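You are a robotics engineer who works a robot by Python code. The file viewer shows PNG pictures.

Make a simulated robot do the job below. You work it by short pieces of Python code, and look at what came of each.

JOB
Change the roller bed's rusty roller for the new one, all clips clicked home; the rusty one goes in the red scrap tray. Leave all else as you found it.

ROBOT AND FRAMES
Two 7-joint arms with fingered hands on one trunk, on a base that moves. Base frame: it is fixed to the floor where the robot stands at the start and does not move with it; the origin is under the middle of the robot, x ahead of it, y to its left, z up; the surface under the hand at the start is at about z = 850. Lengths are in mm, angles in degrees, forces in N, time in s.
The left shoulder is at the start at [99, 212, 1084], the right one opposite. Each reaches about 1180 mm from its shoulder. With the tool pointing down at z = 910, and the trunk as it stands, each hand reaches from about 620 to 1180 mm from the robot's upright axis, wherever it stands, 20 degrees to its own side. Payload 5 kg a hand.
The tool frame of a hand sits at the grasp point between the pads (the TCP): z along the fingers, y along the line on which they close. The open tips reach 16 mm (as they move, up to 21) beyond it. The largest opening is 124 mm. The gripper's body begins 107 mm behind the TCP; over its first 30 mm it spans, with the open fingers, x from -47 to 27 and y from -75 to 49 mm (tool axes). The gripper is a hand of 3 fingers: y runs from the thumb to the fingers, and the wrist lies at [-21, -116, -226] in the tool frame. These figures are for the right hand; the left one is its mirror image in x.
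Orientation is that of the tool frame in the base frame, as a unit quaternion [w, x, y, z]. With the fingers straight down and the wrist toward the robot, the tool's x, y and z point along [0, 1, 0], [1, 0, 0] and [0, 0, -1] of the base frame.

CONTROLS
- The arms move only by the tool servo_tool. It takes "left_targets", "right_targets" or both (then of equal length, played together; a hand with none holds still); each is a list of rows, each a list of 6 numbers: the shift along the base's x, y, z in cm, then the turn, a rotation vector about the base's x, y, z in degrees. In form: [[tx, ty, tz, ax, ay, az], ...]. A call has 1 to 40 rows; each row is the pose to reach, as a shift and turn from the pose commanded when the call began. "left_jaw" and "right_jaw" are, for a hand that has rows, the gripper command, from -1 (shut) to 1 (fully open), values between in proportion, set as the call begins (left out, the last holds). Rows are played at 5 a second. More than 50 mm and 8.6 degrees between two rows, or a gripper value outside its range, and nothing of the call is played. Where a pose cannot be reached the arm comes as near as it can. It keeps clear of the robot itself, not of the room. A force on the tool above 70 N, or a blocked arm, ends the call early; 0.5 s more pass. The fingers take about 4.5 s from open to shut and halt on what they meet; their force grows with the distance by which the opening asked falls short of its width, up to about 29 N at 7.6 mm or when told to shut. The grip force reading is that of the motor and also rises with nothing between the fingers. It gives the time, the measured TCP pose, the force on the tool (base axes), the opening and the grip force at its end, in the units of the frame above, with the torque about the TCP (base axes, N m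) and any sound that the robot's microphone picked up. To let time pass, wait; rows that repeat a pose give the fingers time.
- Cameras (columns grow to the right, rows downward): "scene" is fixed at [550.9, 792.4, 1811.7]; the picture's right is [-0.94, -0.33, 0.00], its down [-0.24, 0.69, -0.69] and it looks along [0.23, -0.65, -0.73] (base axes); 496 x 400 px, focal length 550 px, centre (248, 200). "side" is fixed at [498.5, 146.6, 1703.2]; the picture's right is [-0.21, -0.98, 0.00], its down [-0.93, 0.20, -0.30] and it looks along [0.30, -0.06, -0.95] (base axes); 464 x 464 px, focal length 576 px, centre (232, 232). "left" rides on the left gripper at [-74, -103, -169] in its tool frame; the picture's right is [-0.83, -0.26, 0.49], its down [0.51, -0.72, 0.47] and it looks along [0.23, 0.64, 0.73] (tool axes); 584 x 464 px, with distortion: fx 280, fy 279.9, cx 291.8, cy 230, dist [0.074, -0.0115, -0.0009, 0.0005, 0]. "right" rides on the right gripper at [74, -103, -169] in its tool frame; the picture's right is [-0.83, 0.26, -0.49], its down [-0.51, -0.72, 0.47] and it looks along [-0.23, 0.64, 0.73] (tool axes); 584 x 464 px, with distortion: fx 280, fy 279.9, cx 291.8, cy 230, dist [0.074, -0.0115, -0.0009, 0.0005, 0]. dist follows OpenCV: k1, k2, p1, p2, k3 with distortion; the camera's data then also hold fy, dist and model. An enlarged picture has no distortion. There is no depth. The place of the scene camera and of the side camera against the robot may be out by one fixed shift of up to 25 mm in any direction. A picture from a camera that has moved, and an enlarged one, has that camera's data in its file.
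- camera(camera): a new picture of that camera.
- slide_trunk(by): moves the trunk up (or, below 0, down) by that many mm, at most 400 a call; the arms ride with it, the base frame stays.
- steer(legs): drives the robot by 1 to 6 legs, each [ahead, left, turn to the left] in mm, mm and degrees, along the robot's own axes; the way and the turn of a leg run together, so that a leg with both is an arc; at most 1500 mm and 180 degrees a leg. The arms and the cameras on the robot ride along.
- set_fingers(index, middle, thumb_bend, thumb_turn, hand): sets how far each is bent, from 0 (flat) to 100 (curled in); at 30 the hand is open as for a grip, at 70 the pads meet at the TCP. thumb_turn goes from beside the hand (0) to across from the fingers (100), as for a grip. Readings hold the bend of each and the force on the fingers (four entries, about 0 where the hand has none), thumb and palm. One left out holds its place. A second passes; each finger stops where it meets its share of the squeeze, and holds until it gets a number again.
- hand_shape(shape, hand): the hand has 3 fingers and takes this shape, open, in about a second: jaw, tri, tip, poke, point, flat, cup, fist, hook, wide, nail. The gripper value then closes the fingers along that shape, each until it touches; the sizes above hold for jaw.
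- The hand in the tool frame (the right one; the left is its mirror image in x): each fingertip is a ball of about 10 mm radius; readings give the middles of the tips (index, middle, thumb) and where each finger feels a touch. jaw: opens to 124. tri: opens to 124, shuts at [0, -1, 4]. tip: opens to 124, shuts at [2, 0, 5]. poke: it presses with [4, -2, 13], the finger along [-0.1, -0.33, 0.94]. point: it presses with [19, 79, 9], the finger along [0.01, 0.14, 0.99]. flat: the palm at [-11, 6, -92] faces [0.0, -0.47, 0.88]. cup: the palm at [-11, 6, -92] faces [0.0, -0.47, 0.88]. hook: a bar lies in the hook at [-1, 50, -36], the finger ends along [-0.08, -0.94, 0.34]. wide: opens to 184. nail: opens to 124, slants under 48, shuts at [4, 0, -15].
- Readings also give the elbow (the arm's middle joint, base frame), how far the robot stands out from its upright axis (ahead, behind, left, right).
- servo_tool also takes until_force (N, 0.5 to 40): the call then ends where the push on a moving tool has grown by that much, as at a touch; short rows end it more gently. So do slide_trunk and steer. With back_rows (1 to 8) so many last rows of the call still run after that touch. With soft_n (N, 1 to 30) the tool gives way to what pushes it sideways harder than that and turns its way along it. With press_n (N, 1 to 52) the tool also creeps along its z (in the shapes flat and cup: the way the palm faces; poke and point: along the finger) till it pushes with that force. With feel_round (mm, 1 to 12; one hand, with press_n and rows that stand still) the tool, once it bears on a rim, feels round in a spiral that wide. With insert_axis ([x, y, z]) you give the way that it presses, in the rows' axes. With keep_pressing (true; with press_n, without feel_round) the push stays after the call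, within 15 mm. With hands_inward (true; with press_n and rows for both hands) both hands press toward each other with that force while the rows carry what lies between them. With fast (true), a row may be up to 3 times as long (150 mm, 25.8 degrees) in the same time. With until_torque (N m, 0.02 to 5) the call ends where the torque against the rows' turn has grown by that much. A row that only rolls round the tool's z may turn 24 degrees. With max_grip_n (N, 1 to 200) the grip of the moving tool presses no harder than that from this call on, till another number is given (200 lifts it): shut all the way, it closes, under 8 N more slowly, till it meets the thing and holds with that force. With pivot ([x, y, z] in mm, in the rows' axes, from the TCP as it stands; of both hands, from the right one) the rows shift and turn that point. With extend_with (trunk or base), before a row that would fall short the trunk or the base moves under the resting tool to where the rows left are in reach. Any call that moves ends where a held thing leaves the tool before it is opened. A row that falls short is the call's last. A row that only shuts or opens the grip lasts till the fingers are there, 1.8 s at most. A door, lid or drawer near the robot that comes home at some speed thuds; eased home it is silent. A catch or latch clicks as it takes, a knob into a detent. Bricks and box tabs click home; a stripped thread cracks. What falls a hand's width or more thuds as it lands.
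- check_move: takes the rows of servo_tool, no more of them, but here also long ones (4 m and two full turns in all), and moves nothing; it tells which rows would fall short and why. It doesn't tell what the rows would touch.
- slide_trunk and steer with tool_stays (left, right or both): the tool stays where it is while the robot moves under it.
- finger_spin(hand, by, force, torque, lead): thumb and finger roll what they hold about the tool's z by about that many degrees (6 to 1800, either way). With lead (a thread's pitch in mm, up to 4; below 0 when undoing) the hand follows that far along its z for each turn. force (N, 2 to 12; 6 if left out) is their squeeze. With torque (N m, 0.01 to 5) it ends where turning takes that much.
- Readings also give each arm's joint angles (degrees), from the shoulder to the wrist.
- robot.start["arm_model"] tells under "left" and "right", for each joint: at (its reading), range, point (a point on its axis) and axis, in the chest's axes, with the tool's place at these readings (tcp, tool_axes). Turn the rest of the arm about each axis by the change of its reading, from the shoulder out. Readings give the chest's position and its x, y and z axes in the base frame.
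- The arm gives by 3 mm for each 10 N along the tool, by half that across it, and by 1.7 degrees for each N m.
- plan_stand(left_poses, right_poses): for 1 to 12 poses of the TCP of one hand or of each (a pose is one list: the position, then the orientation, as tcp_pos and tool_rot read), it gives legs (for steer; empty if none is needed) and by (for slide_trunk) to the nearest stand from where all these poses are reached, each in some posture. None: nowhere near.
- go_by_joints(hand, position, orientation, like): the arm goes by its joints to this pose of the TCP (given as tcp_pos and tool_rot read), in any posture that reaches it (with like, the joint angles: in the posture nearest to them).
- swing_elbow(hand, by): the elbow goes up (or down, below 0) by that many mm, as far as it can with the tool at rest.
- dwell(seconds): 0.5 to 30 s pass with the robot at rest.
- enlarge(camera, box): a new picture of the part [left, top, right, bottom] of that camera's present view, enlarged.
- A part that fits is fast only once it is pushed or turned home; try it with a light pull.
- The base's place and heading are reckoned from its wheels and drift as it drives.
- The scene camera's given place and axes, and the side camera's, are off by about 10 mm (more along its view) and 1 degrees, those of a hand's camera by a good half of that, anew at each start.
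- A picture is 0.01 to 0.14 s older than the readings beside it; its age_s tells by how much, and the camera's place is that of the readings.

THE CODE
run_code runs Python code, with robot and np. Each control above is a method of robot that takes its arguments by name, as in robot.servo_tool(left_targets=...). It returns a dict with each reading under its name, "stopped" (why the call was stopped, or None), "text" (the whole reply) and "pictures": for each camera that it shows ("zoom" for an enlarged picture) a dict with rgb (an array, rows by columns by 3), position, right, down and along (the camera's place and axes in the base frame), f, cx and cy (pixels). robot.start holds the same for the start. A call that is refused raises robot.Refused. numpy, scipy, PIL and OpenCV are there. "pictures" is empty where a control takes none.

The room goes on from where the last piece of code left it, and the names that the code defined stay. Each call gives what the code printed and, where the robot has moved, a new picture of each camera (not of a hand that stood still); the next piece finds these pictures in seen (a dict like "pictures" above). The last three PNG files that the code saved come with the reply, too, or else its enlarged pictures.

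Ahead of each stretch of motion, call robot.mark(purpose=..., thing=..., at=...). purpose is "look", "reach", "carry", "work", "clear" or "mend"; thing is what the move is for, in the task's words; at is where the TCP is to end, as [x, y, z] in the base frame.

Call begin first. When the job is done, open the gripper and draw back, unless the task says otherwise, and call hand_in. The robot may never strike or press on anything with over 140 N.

Request:
begin()

```text
The code runs in /workdir/runs/start0.
t: 0.0
left_tcp_pos: [637.0, 328.4, 1082.5]
left_tool_rot: [0.0, 0.707, 0.707, 0.0]
left_force: [-0.7, 0.3, -0.1]
left_torque: [-0.01, -0.01, 0.01]
left_gripper_width: 123.6
left_finger_force: 0.1
left_shape: jaw
left_bend: [30.0, 30.0, 30.0, 97.0]
left_finger forces: [0.0, 0.1, 0.1, 0.0, 0.0, 0.0]
left_fingertips: [[-8.8, 70.7, 4.3], [14.7, 71.0, 5.5], [-0.4, -72.2, 1.9]]
left_joint angles: [96.7, 54.3, -17.7, 124.0, 66.6, -115.1, 41.7]
left_elbow: [369.3, 593.4, 973.3]
right_tcp_pos: [725.7, -127.4, 1093.2]
right_tool_rot: [0.0, 0.707, 0.707, 0.0]
right_force: [-0.7, -0.4, -0.5]
right_torque: [0.01, 0.01, -0.02]
right_gripper_width: 123.6
right_finger_force: 0.0
right_shape: jaw
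right_bend: [30.0, 30.0, 30.0, 97.0]
right_finger forces: [0.1, 0.0, 0.1, 0.1, 0.1, 0.0]
right_fingertips: [[10.3, 71.7, 4.3], [-15.8, 72.6, 5.7], [-0.1, -71.1, 1.5]]
right_joint angles: [114.4, 34.6, -42.6, 113.5, 57.2, -115.2, 54.6]
right_elbow: [504.5, -464.8, 1026.0]
trunk travel left (down, up): [-273.0, 290.0]
robot x, y, heading: [-2.2, -2.6, 0.2]
stands out: [821.0, 297.0, 691.0, 557.0]
chest position: [82.9, 0.3, 1096.2]
chest axes: [[0.8064, 0.0, -0.5913], [0.0, 1.0, 0.0], [0.5913, 0.0, 0.8064]]
at 0 s; pictures: scene, right, left, side
```

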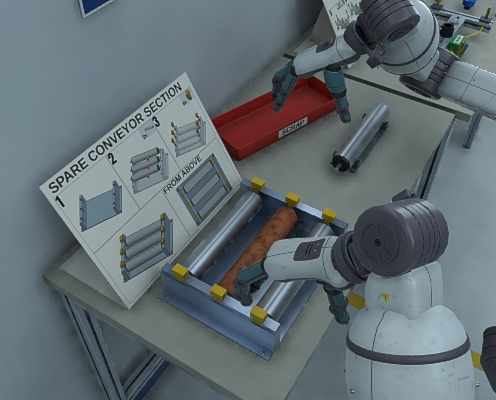

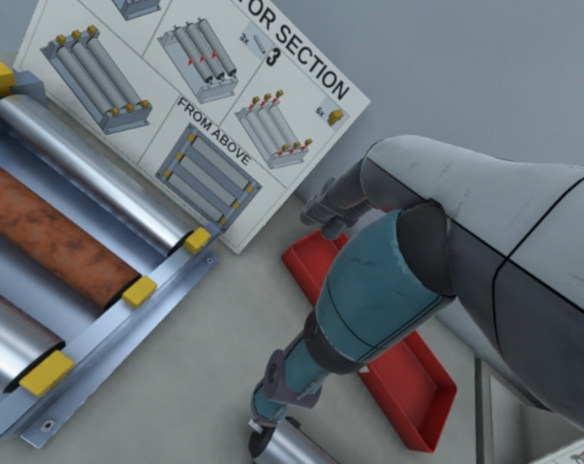

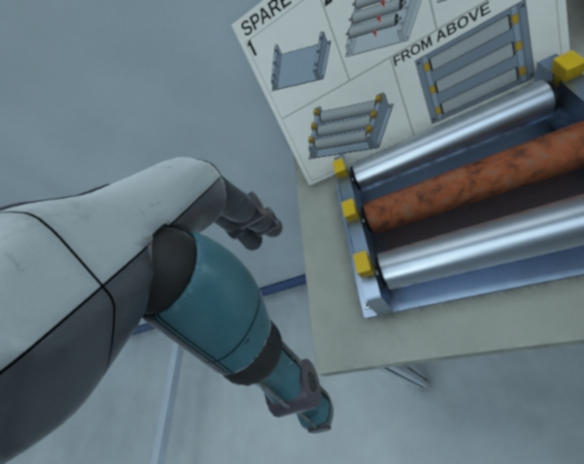

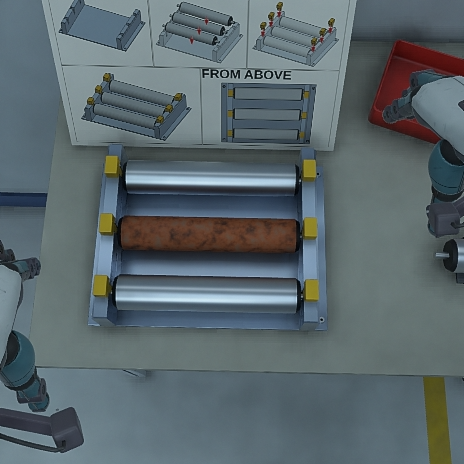

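```python
from PIL import Image
def save(p,name,scale=1):
    im=Image.fromarray(np.asarray(p['rgb']).astype('uint8'))
    if scale!=1: im=im.resize((int(im.width*scale),int(im.height*scale)),Image.LANCZOS)
    im.save(name)
def zoom(cam,box,name,scale=1):
    r=robot.enlarge(camera=cam,box=box)
    p=r['pictures']['zoom']
    save(p,name,scale)
    return p
z1=zoom('scene',[30,60,260,310],'a.png')
z2=zoom('scene',[150,160,360,370],'b.png')
z3=zoom('side',[70,130,340,340],'c.png')
print({k:(v if k!='rgb' else np.shape(v)) for k,v in z1.items()})
print(robot.start.keys())
for k,p in robot.start['pictures'].items(): print(k,{k:(v if k!='rgb' else np.shape(v)) for k,v in p.items()})
```

```text
{'position': array([ 550.9,  792.4, 1811.7]), 'right': array([-0.9436, -0.3312,  0.    ]), 'down': array([-0.2409,  0.6865, -0.6861]), 'along': array([ 0.2272, -0.6474, -0.7275]), 'f': 879.2, 'cx': 396.8, 'cy': 224.0, 'age_s': 0.11, 'rgb': (400, 496, 3)}
dict_keys(['stopped', 'text', 't', 'left_tcp_pos', 'left_tool_rot', 'left_force', 'left_torque', 'left_gripper_width', 'left_finger_force', 'left_shape', 'left_bend', 'left_finger forces', 'left_fingertips', 'left_joint angles', 'left_elbow', 'right_tcp_pos', 'right_tool_rot', 'right_force', 'right_torque', 'right_gripper_width', 'right_finger_force', 'right_shape', 'right_bend', 'right_finger forces', 'right_fingertips', 'right_joint angles', 'right_elbow', 'trunk travel left (down, up)', 'robot x, y, heading', 'stands out', 'chest position', 'chest axes', 'pictures', 'arm_model'])
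scene {'position': array([ 550.9,  792.4, 1811.7]), 'right': array([-0.9436, -0.3312,  0.    ]), 'down': array([-0.2409,  0.6865, -0.6861]), 'along': array([ 0.2272, -0.6474, -0.7275]), 'f': 549.5, 'cx': 248.0, 'cy': 200.0, 'age_s': 0.11, 'rgb': (400, 496, 3)}
right {'position': array([ 622.2,  -53.1, 1262.1]), 'right': array([ 0.2613, -0.8298,  0.4932]), 'down': array([-0.7212, -0.5074, -0.4717]), 'along': array([ 0.6416, -0.2324, -0.731 ]), 'f': 280.0, 'cx': 291.8, 'cy': 230.0, 'fy': 279.9, 'dist': array([ 0.074 , -0.0115, -0.0009,  0.0005,  0.    ]), 'model': 'radial', 'age_s': 0.017, 'rgb': (464, 584, 3)}
left {'position': array([ 533.5,  253.4, 1251. ]), 'right': array([-0.2616, -0.8296, -0.4932]), 'down': array([-0.7226,  0.5072, -0.4697]), 'along': array([ 0.6399,  0.2335, -0.7322]), 'f': 280.0, 'cx': 291.8, 'cy': 230.0, 'fy': 279.9, 'dist': array([ 0.074 , -0.0115, -0.0009,  0.0005,  0.    ]), 'model': 'radial', 'age_s': 0.029, 'rgb': (464, 584, 3)}
side {'position': array([ 498.5,  146.6, 1703.2]), 'right': array([-0.2102, -0.9777,  0.    ]), 'down': array([-0.9318,  0.2003, -0.3028]), 'along': array([ 0.2961, -0.0637, -0.953 ]), 'f': 576.4, 'cx': 232.0, 'cy': 232.0, 'age_s': 0.077, 'rgb': (464, 464, 3)}
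at 0 s; pictures: a.png, b.png, c.png
```

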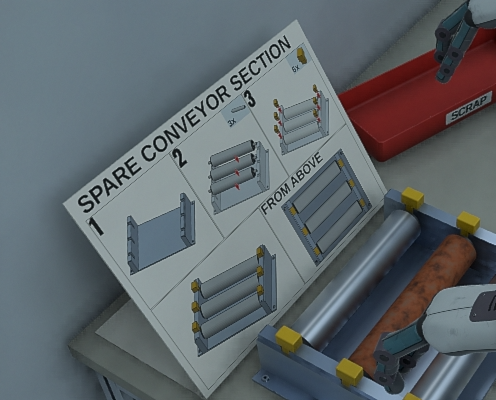

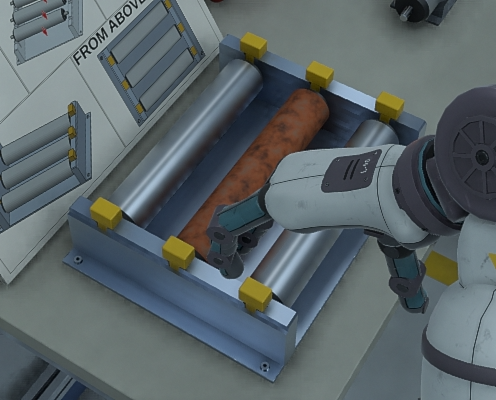

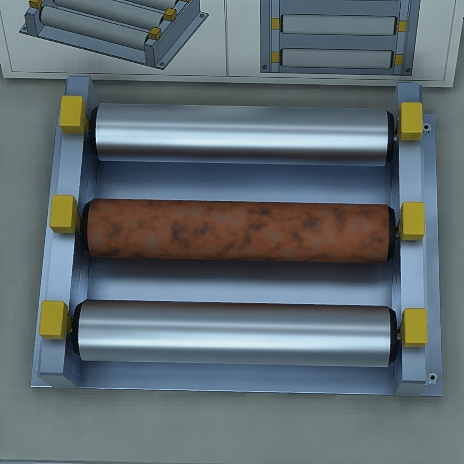

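```python
z1=zoom('side',[245,0,350,75],'a.png',2)
z2=zoom('right',[225,70,360,180],'b.png',2)
z3=zoom('scene',[160,80,220,160],'c.png',2)
```

```text
at 0 s; pictures: a.png, b.png, c.png
```

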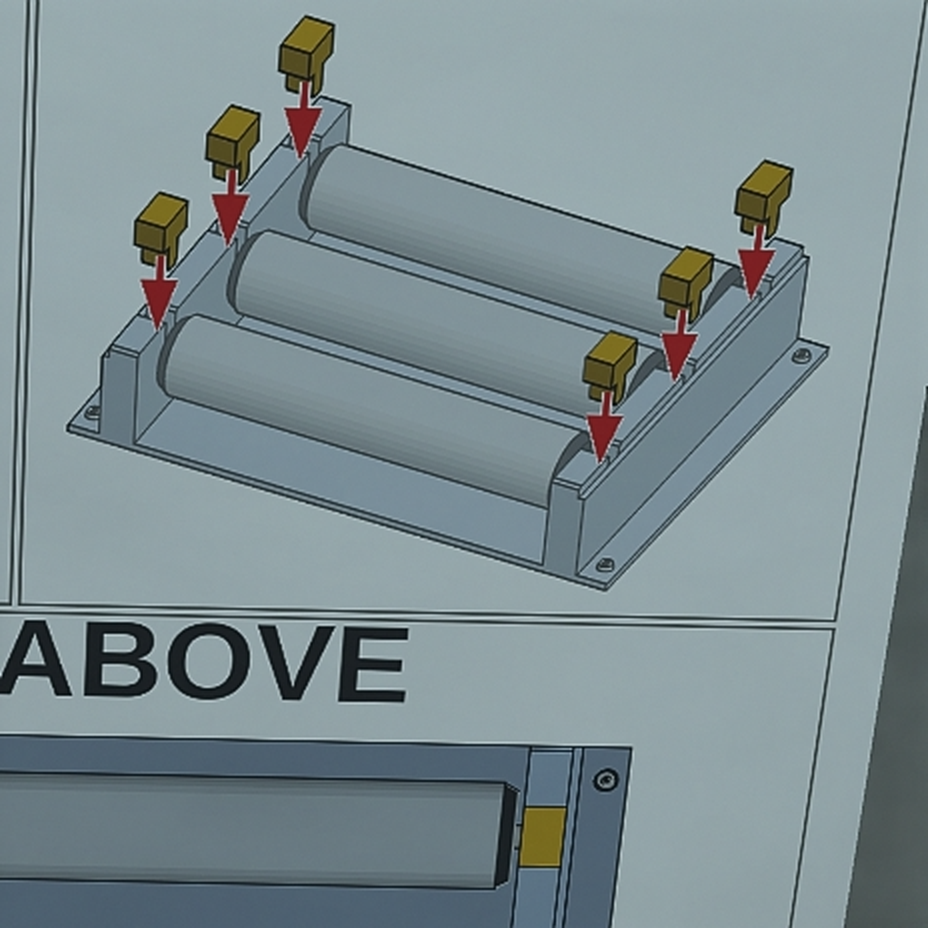

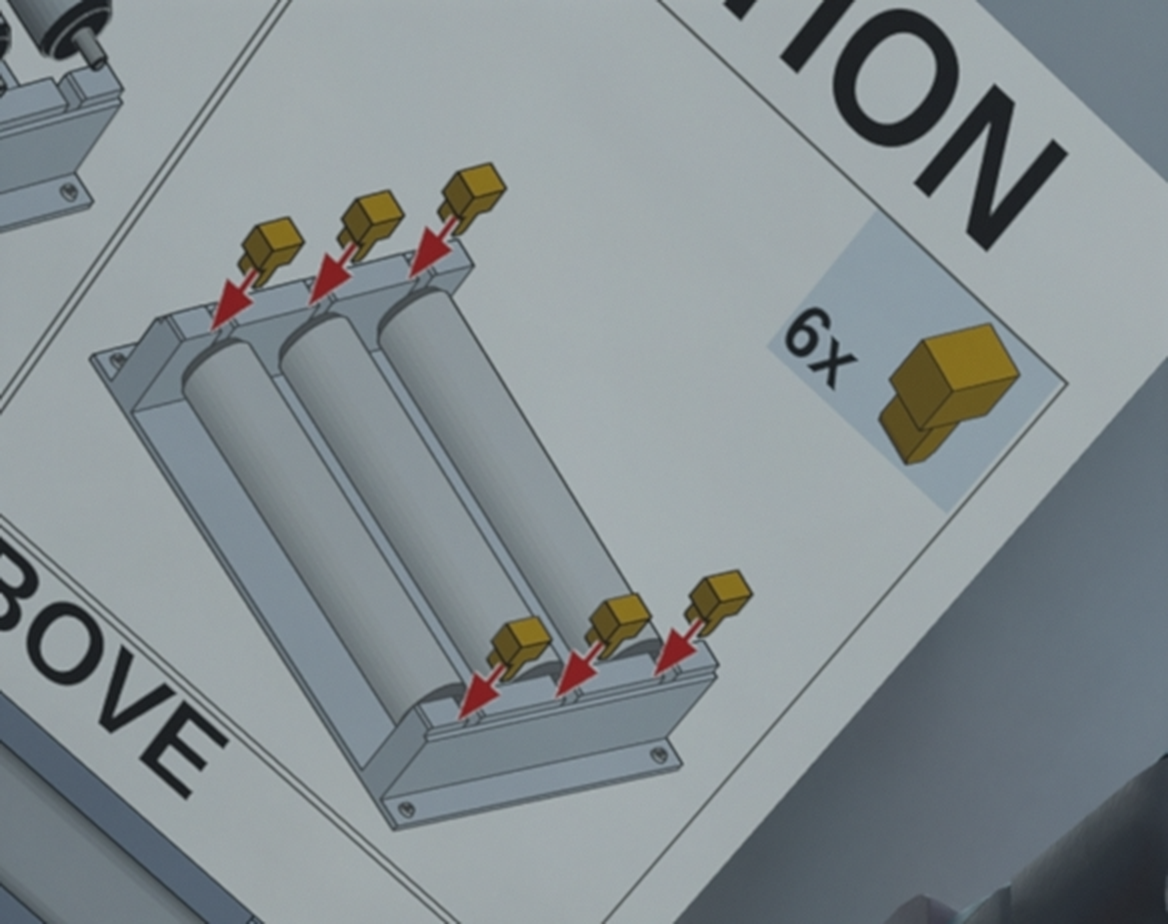

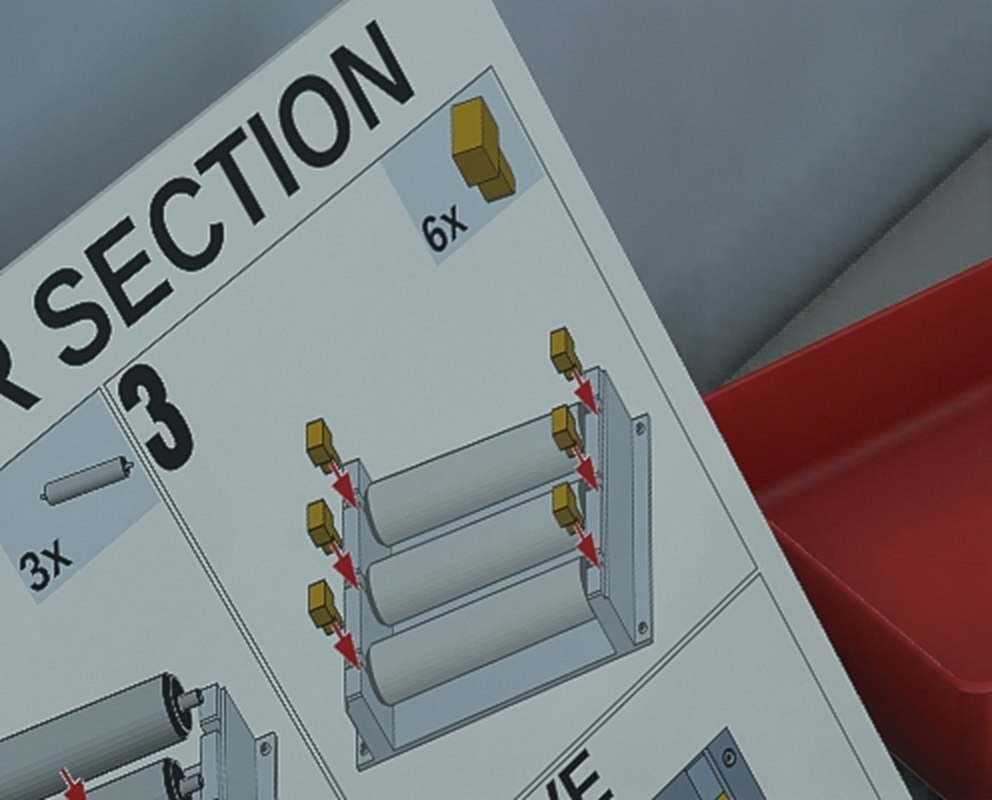

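```python
z1=zoom('scene',[195,270,275,335],'a.png',2)
z2=zoom('scene',[260,175,340,240],'b.png',2)
z3=zoom('right',[90,210,230,330],'c.png',2)
```

```text
at 0 s; pictures: a.png, b.png, c.png
```

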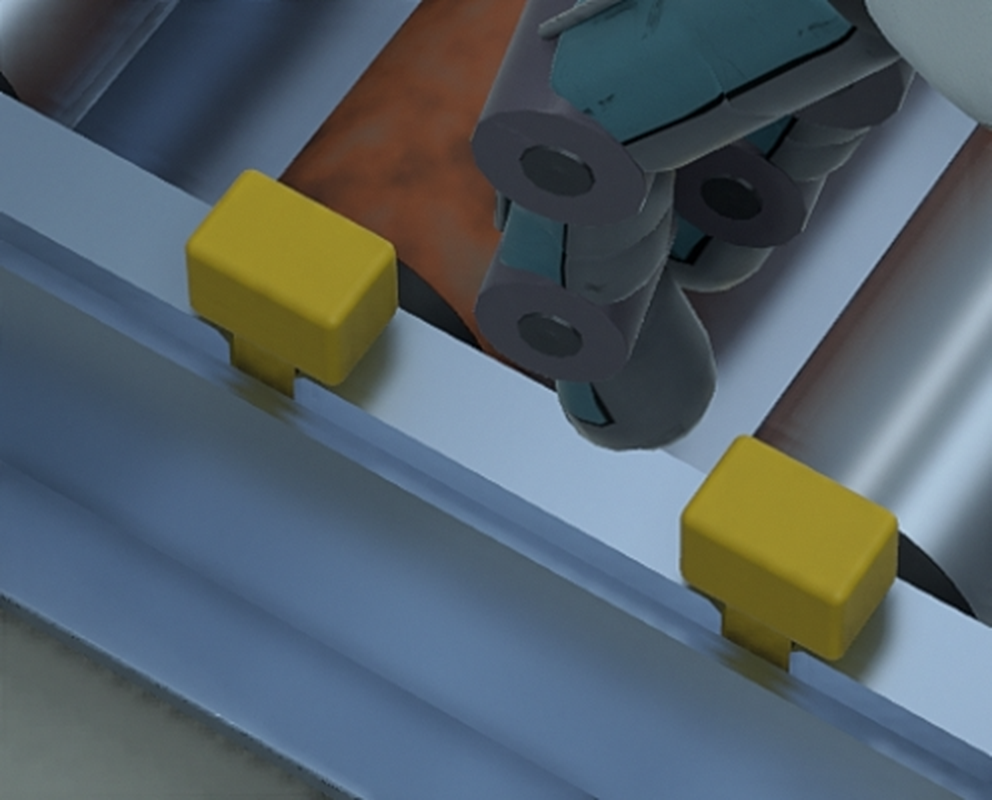

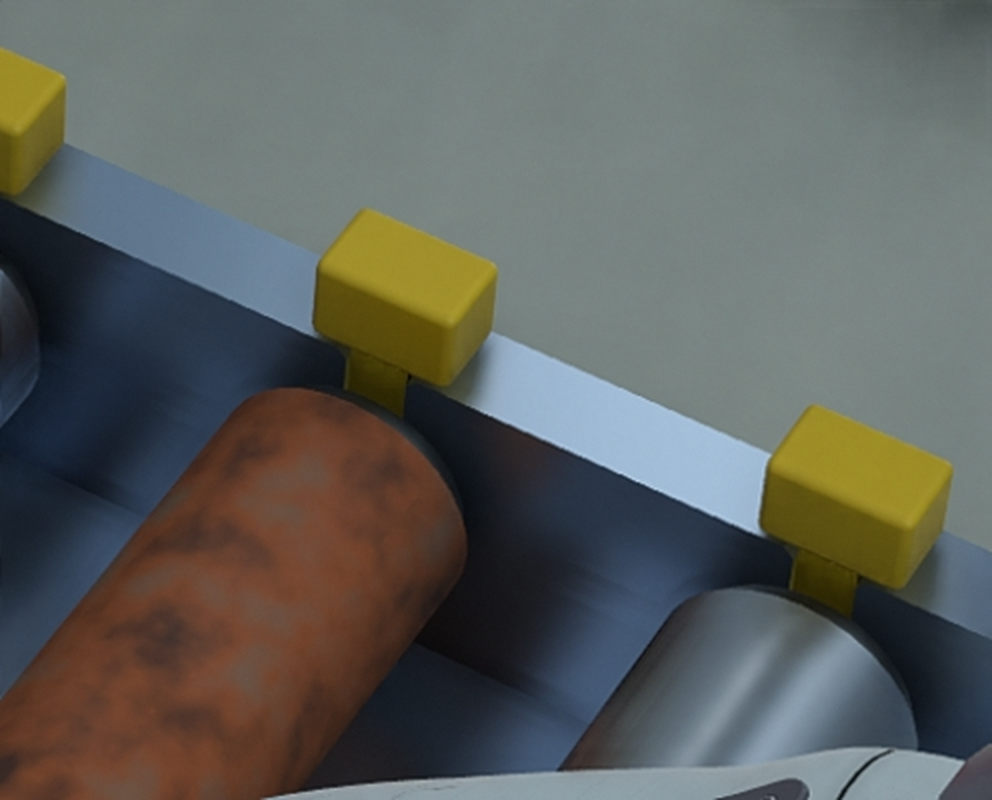

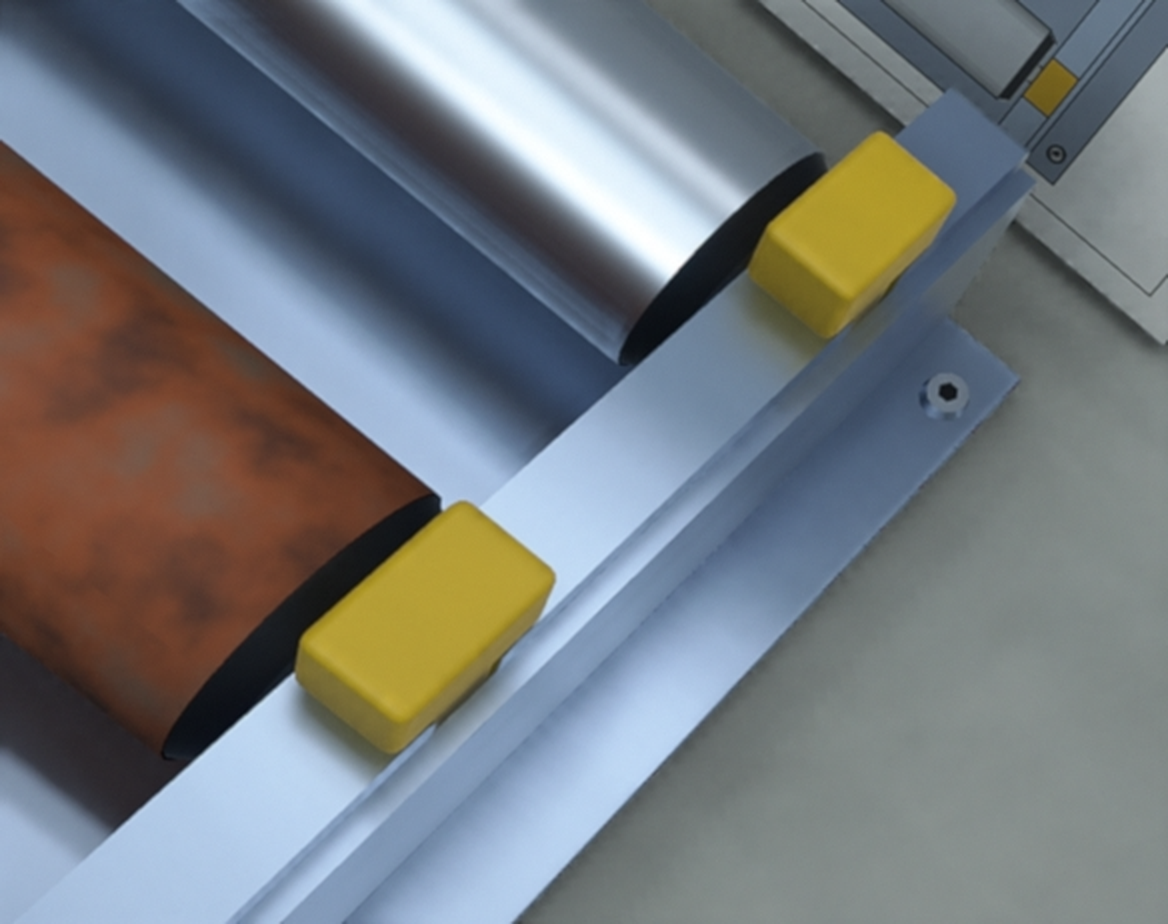

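```python
z1=zoom('side',[50,0,250,70],'a.png',2)
z2=zoom('scene',[310,85,410,185],'b.png',2)
z3=zoom('scene',[200,50,360,180],'c.png',2)
```

```text
at 0 s; pictures: a.png, b.png, c.png
```

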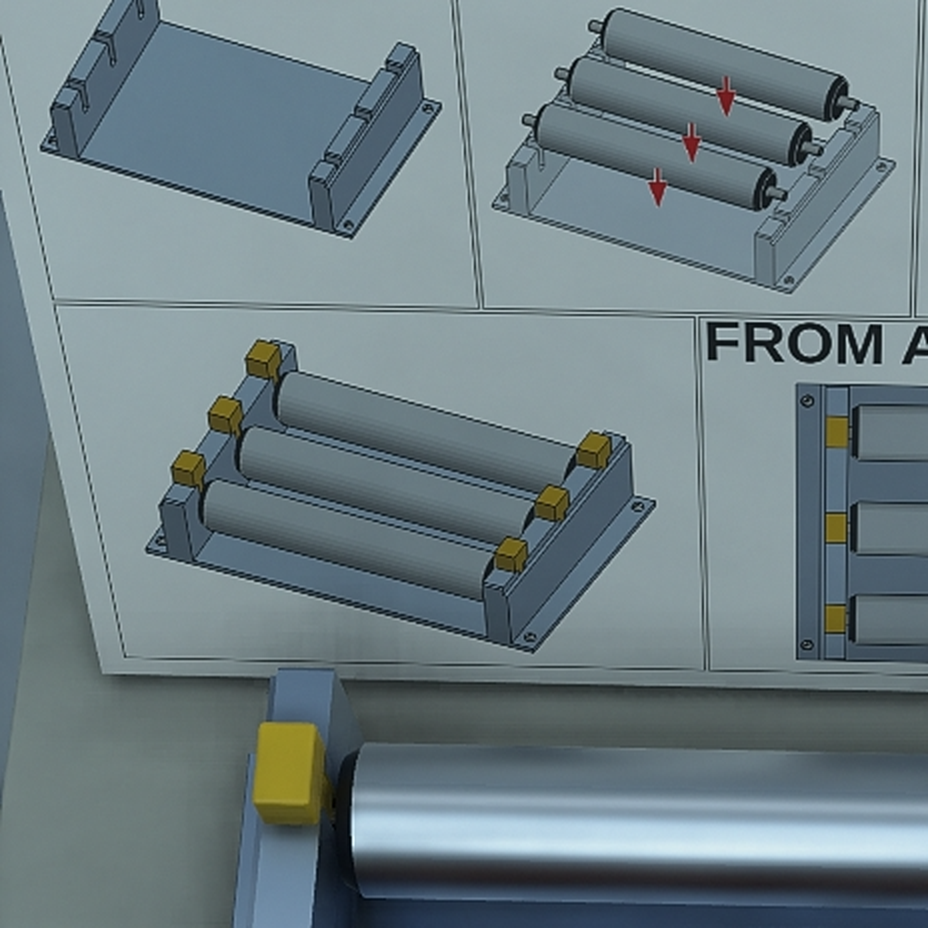

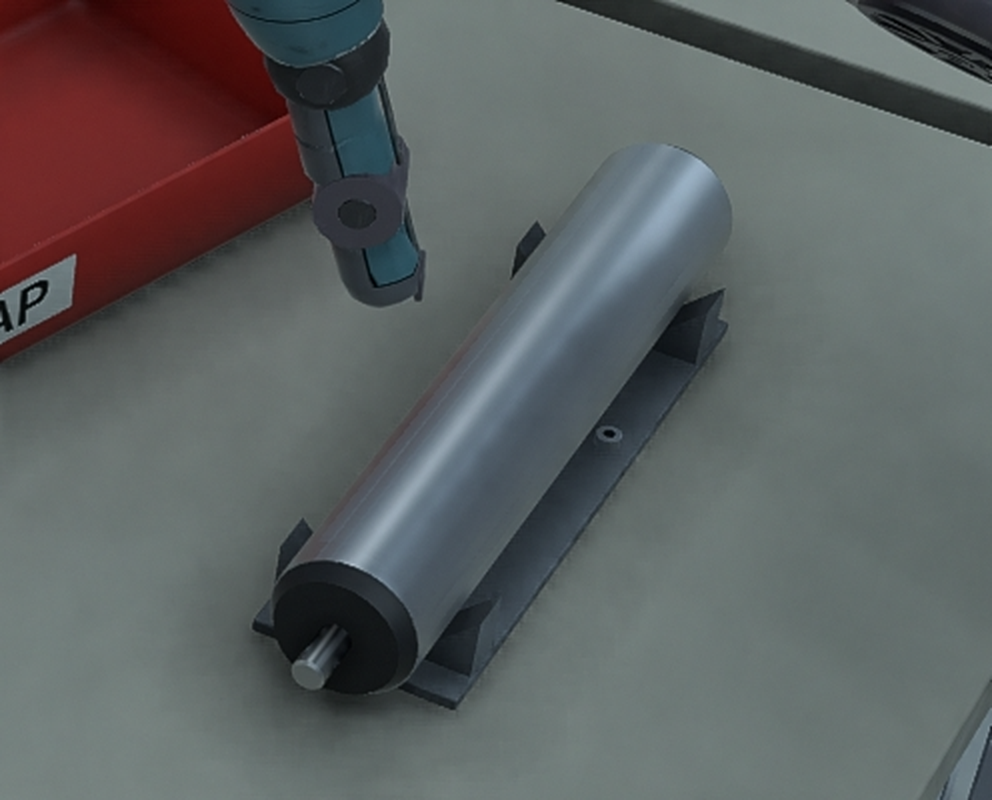

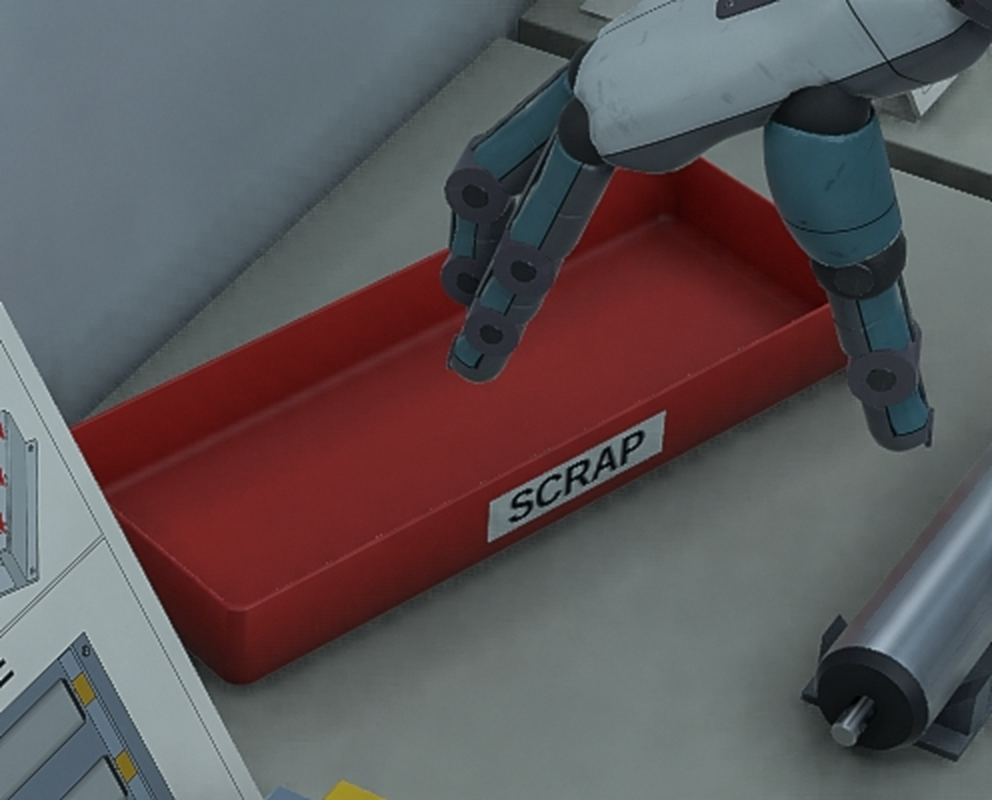

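```python
z1=zoom('right',[150,5,270,110],'a.png',2)
z2=zoom('side',[384,210,464,290],'b.png',2)
z3=zoom('left',[260,20,345,100],'c.png',2)
```

```text
at 0 s; pictures: a.png, b.png, c.png
```

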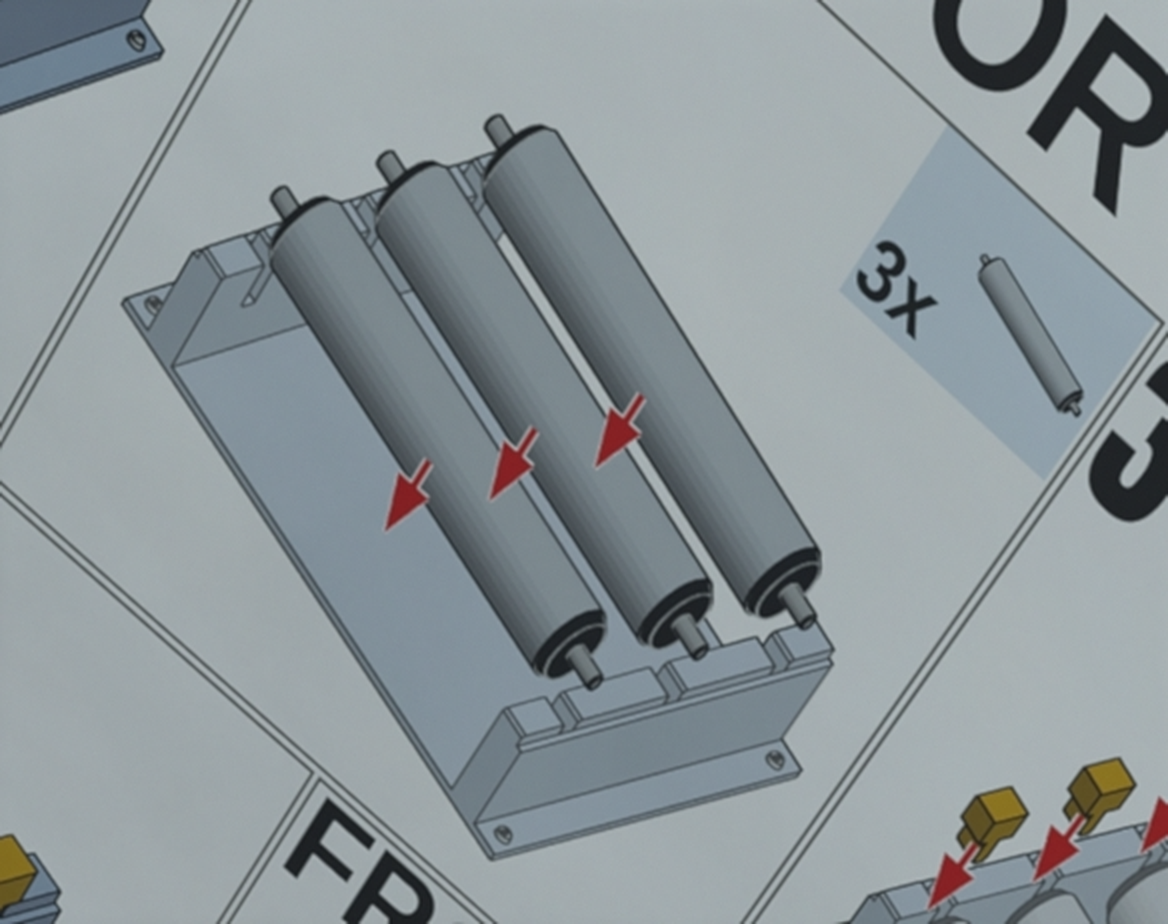

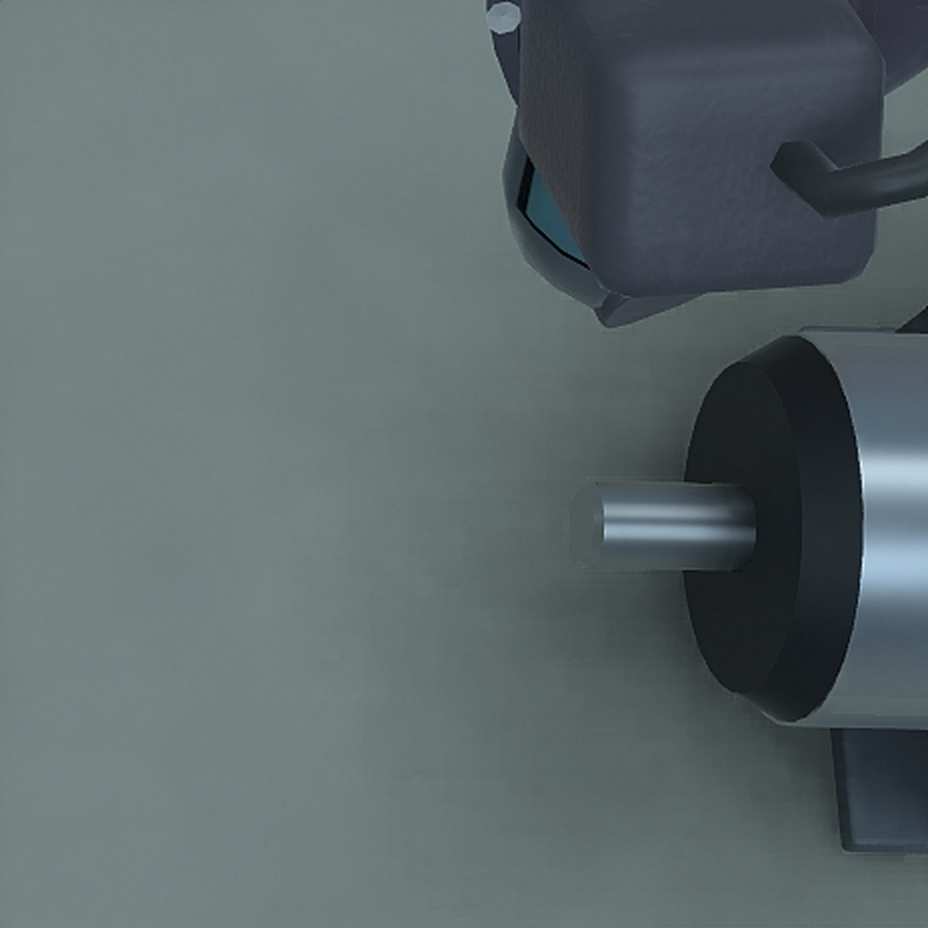

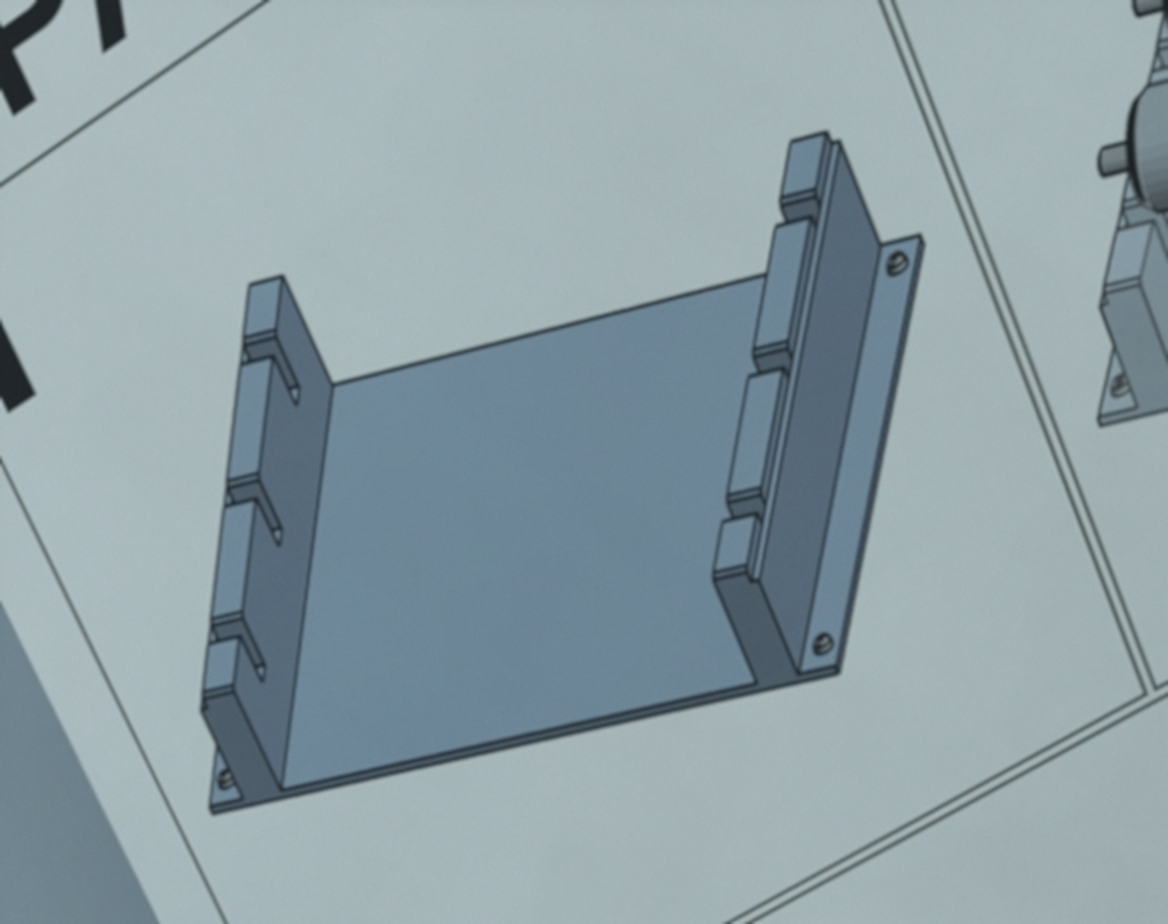

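```python
import cv2, pickle
from scipy.spatial.transform import Rotation as Rot
from scipy.optimize import least_squares
np.set_printoptions(precision=2,suppress=True,linewidth=160)
def axes(p): return np.array([p['right'],p['down'],p['along']],float).T
def ray(p,u,v):
    if 'dist' in p and p['dist'] is not None:
        K=np.array([[p['f'],0,p['cx']],[0,p.get('fy',p['f']),p['cy']],[0,0,1]])
        x,y=cv2.undistortPoints(np.array([[[u,v]]],float),K,np.array(p['dist']))[0,0]
    else:
        x,y=(u-p['cx'])/p['f'],(v-p['cy'])/p['f']
    d=axes(p)@np.array([x,y,1.]); return np.array(p['position'],float),d/np.linalg.norm(d)
def proj(p,X):
    X=np.atleast_2d(X).astype(float)
    c=(X-p['position'])@axes(p)
    if 'dist' in p and p['dist'] is not None:
        K=np.array([[p['f'],0,p['cx']],[0,p.get('fy',p['f']),p['cy']],[0,0,1]])
        return cv2.projectPoints(c,np.zeros(3),np.zeros(3),K,np.array(p['dist']))[0][:,0]
    return np.c_[p['cx']+p['f']*c[:,0]/c[:,2],p['cy']+p['f']*c[:,1]/c[:,2]]
def onz(p,u,v,z):
    o,d=ray(p,u,v); return o+d*(z-o[2])/d[2]
def tri(rays):
    A=np.zeros((3,3));b=np.zeros(3)
    for o,d in rays:
        M=np.eye(3)-np.outer(d,d);A+=M;b+=M@o
    X=np.linalg.solve(A,b)
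    return X,[np.linalg.norm(np.cross(X-o,d)) for o,d in rays]
P0=robot.start['pictures']
obs={'LF':{'scene':(180,269),'side':(112,163),'left':(339,165)},
'LM':{'scene':(219,291),'side':(106,222),'left':(349,207)},
'LN':{'scene':(260,313),'side':(101,285),'left':(362,262)},
'RF':{'scene':(258,183),'side':(310,168),'right':(198,238),'left':(570,62)},
'RM':{'scene':(293,197),'side':(310,227),'right':(139,290)},
'RN':{'scene':(330,214),'side':(312,289),'right':(46,373)}}
C0={}
for k,o in obs.items():
    X,e=tri([ray(P0[c],*uv) for c,uv in o.items()]);C0[k]=X;print(k,X,np.array(e))
Z0={}
for k,o in obs.items():
    for c,(u,v) in o.items():
        h={'scene':34,'side':39,'left':39,'right':39}[c]; W,H=P0[c]['rgb'].shape[1],P0[c]['rgb'].shape[0]
        w=h*W/H
        l=min(max(u-w,0),W-2*w);t=min(max(v-h,0),H-2*h)
        Z0[k,c]=robot.enlarge(camera=c,box=[int(l),int(t),int(l+2*w),int(t+2*h)])['pictures']['zoom']
ims=[]
for (k,c),p in Z0.items():
    im=cv2.resize(np.asarray(p['rgb']).astype('uint8'),None,fx=.5,fy=.5); T=np.zeros((232,292,3),'uint8');T[:im.shape[0],:im.shape[1]]=im
    cv2.putText(T,k+c,(5,15),0,.5,(255,255,255));ims.append(T)
while len(ims)%5: ims.append(np.zeros_like(ims[0]))
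Image.fromarray(np.vstack([np.hstack(ims[i:i+5]) for i in range(0,len(ims),5)])).save('a.png')
print({k:(v if k!='rgb' else np.shape(v)) for k,v in Z0['RM','right'].items()})
```

```text
LF [878.95 241.36 938.26] [9.42 4.   5.65]
LM [789.7  262.38 941.46] [6.8  3.75 3.47]
LN [701.92 282.13 944.71] [5.83 3.91 2.12]
RF [817.26 -40.57 927.77] [9.15 5.91 2.29 6.5 ]
RM [726.14 -18.68 940.43] [7.35 8.61 3.81]
RN [639.84   0.65 938.51] [5.89 7.98 3.72]
{'position': array([ 622.2,  -53.1, 1262.1]), 'right': array([ 0.26, -0.83,  0.49]), 'down': array([-0.72, -0.51, -0.47]), 'along': array([ 0.64, -0.23, -0.73]), 'f': 1681.2, 'cx': 1187.9, 'cy': -123.1, 'age_s': 0.017, 'rgb': (462, 584, 3)}
at 0 s; pictures: a.png
```

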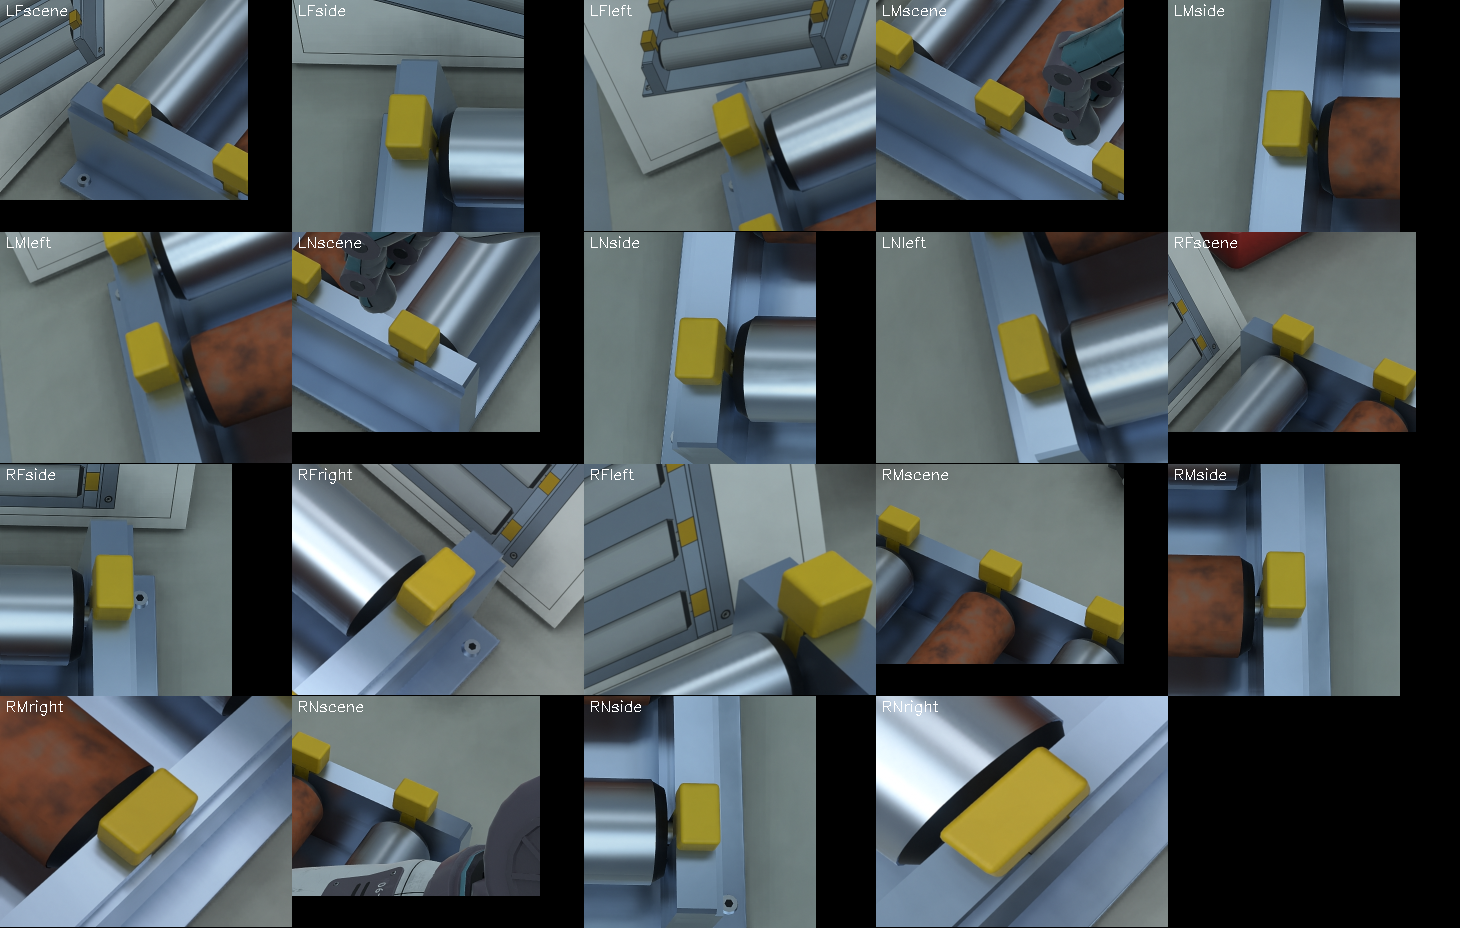

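```python
def ymask(p):
    im=np.asarray(p['rgb']).astype(np.float32); im=cv2.GaussianBlur(im,(0,0),0.7)
    return (im[...,0]+im[...,1])/2-im[...,2], im
def blob(p,uv):
    y,im=ymask(p)
    m=((y>22)&(im[...,1]>0.70*im[...,0])&(y>0.28*im[...,1])).astype('uint8')
    m=cv2.morphologyEx(m,cv2.MORPH_OPEN,np.ones((5,5),'uint8'))
    n,lab,st,cen=cv2.connectedComponentsWithStats(m)
    ids=[i for i in range(1,n) if st[i,4]>400]
    i=min(ids,key=lambda i:np.hypot(*(cen[i]-uv)))
    c=max(cv2.findContours((lab==i).astype('uint8'),cv2.RETR_EXTERNAL,cv2.CHAIN_APPROX_NONE)[0],key=len)[:,0].astype(float)
    return c
ang=np.radians(np.arange(0,360,7.5));DIR=np.c_[np.cos(ang),np.sin(ang)]
def fib(n):
    i=np.arange(n)+.5;ph=np.arccos(1-2*i/n);th=np.pi*(1+5**.5)*i
    return np.c_[np.cos(th)*np.sin(ph),np.sin(th)*np.sin(ph),np.cos(ph)]
SP=fib(300)
def rbox(a,b,h,r):  # origin at top centre
    return np.sign(SP)*(np.array([a/2,b/2,h/2])-r)+SP*r-np.array([0,0,h/2])
def Rz(d): return Rot.from_euler('z',d,degrees=True).as_matrix()
def corr(p,c):
    q=dict(p);A=axes(p);q['position']=np.array(p['position'])+A@c[:3]
    B=A@Rot.from_rotvec(np.radians(c[3:])).as_matrix();q['right'],q['down'],q['along']=B.T
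    return q
OBS=[]
for (k,c),p in Z0.items():
    o,d=ray(P0[c],*obs[k][c]);uv=proj(p,o+d*500)[0]
    ct=blob(p,uv);OBS.append((k,c,p,(ct@DIR.T).max(0)+.5,ct))
cams=['scene','side','left','right']
def clippos(x,k):
    return x[:3]+Rz(x[3])@np.array([{'F':1,'M':0,'N':-1}[k[1]]*x[4],{'L':.5,'R':-.5}[k[0]]*x[5],0])
sig={'scene':np.array([12,12,16,.7,.7,.7]),'side':np.array([12,12,16,.7,.7,.7]),'left':np.array([3,3,4,.35,.35,.35]),'right':np.array([3,3,4,.35,.35,.35])}
def getc(x): return {c:x[10+6*i:16+6*i] for i,c in enumerate(cams)}
def res(x,split=False):
    cc=getc(x);B=rbox(*x[6:10])@Rz(x[3]).T;out=[]
    for k,c,p,s,ct in OBS:
        uv=proj(corr(p,cc[c]),B+clippos(x,k));e=(uv@DIR.T).max(0)-s
        out.append(e)
    if split: return out
    e=np.concatenate(out); e=np.sign(e)*np.sqrt(np.log1p(e**2))*0.5
    return np.r_[e,np.concatenate([cc[c]/sig[c] for c in cams])]
x0=np.r_[758,122,940,-12.6,90,288,28,18,18,2,np.zeros(24)]
def res0(x):
    cc=getc(x);return np.r_[np.concatenate(res(x,True))*.2,np.concatenate([cc[c]/sig[c] for c in cams])]
s=least_squares(res0,x0);s=least_squares(res,s.x);X=s.x
print(X[:10]);CC=getc(X);print(CC)
print(np.sqrt(np.diag(np.linalg.inv(s.jac.T@s.jac))))
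for o,e in zip(OBS,res(X,True)): print(o[0],o[1],round(np.median(abs(e)),2),e.min().round(1),e.max().round(1))
for k in obs: print(k,clippos(X,k))
```

```text
[762.51 119.4  931.8  -13.07  89.74 289.6   28.48  18.48  20.15   2.44]
{'scene': array([-4.  , 15.82,  4.44,  0.26,  0.32,  0.02]), 'side': array([ 7.68, -7.51,  2.86, -0.02, -0.19, -0.28]), 'left': array([-1.1 , -0.94, -5.89,  0.11,  0.36, -0.24]), 'right': array([-1.32,  0.58,  4.24, -0.09, -0.26,  0.17])}
[3.29 2.35 4.78 0.21 0.99 3.2  0.35 0.26 0.44 0.23 4.37 3.25 9.18 0.09 0.17 0.17 2.74 3.   5.15 0.15 0.12 0.2  2.37 2.45 2.75 0.19 0.12 0.16 2.6  2.33 2.93
 0.21 0.24 0.24]
LF scene 0.41 -11.6 1.0
LF side 0.43 -9.1 1.1
LF left 0.66 -4.4 2.3
LM scene 0.34 -11.5 1.4
LM side 0.34 -9.9 1.5
LM left 0.51 -10.3 1.5
LN scene 0.29 -12.8 1.6
LN side 0.33 -9.0 1.7
LN left 0.45 -8.1 1.8
RF scene 0.32 -17.1 0.8
RF side 0.18 -6.3 1.1
RF right 0.79 -13.5 0.9
RF left 0.32 -40.2 1.8
RM scene 0.39 -16.8 1.3
RM side 0.23 -3.1 1.3
RM right 0.79 -4.0 1.9
RN scene 0.41 -17.6 1.3
RN side 0.23 -2.9 1.1
RN right 0.66 -3.9 1.0
LF [882.67 240.15 931.8 ]
LM [795.26 260.45 931.8 ]
LN [707.85 280.75 931.8 ]
RF [817.17 -41.94 931.8 ]
RM [729.76 -21.64 931.8 ]
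RN [642.35  -1.35 931.8 ]
at 0 s; pictures: none, as the robot has not moved
```

```python
zA=zoom('right',[200,350,360,464],'a.png',2)
zB=zoom('right',[260,200,500,464],'b.png',2)
zC=zoom('side',[340,20,464,150],'c.png',2)
zNs=robot.enlarge(camera='scene',box=[310,85,410,185])['pictures']['zoom']
zTs=robot.enlarge(camera='scene',box=[200,50,360,180])['pictures']['zoom']
zNd=robot.enlarge(camera='side',box=[384,210,464,290])['pictures']['zoom']
```

```text
at 0 s; pictures: a.png, b.png, c.png
```

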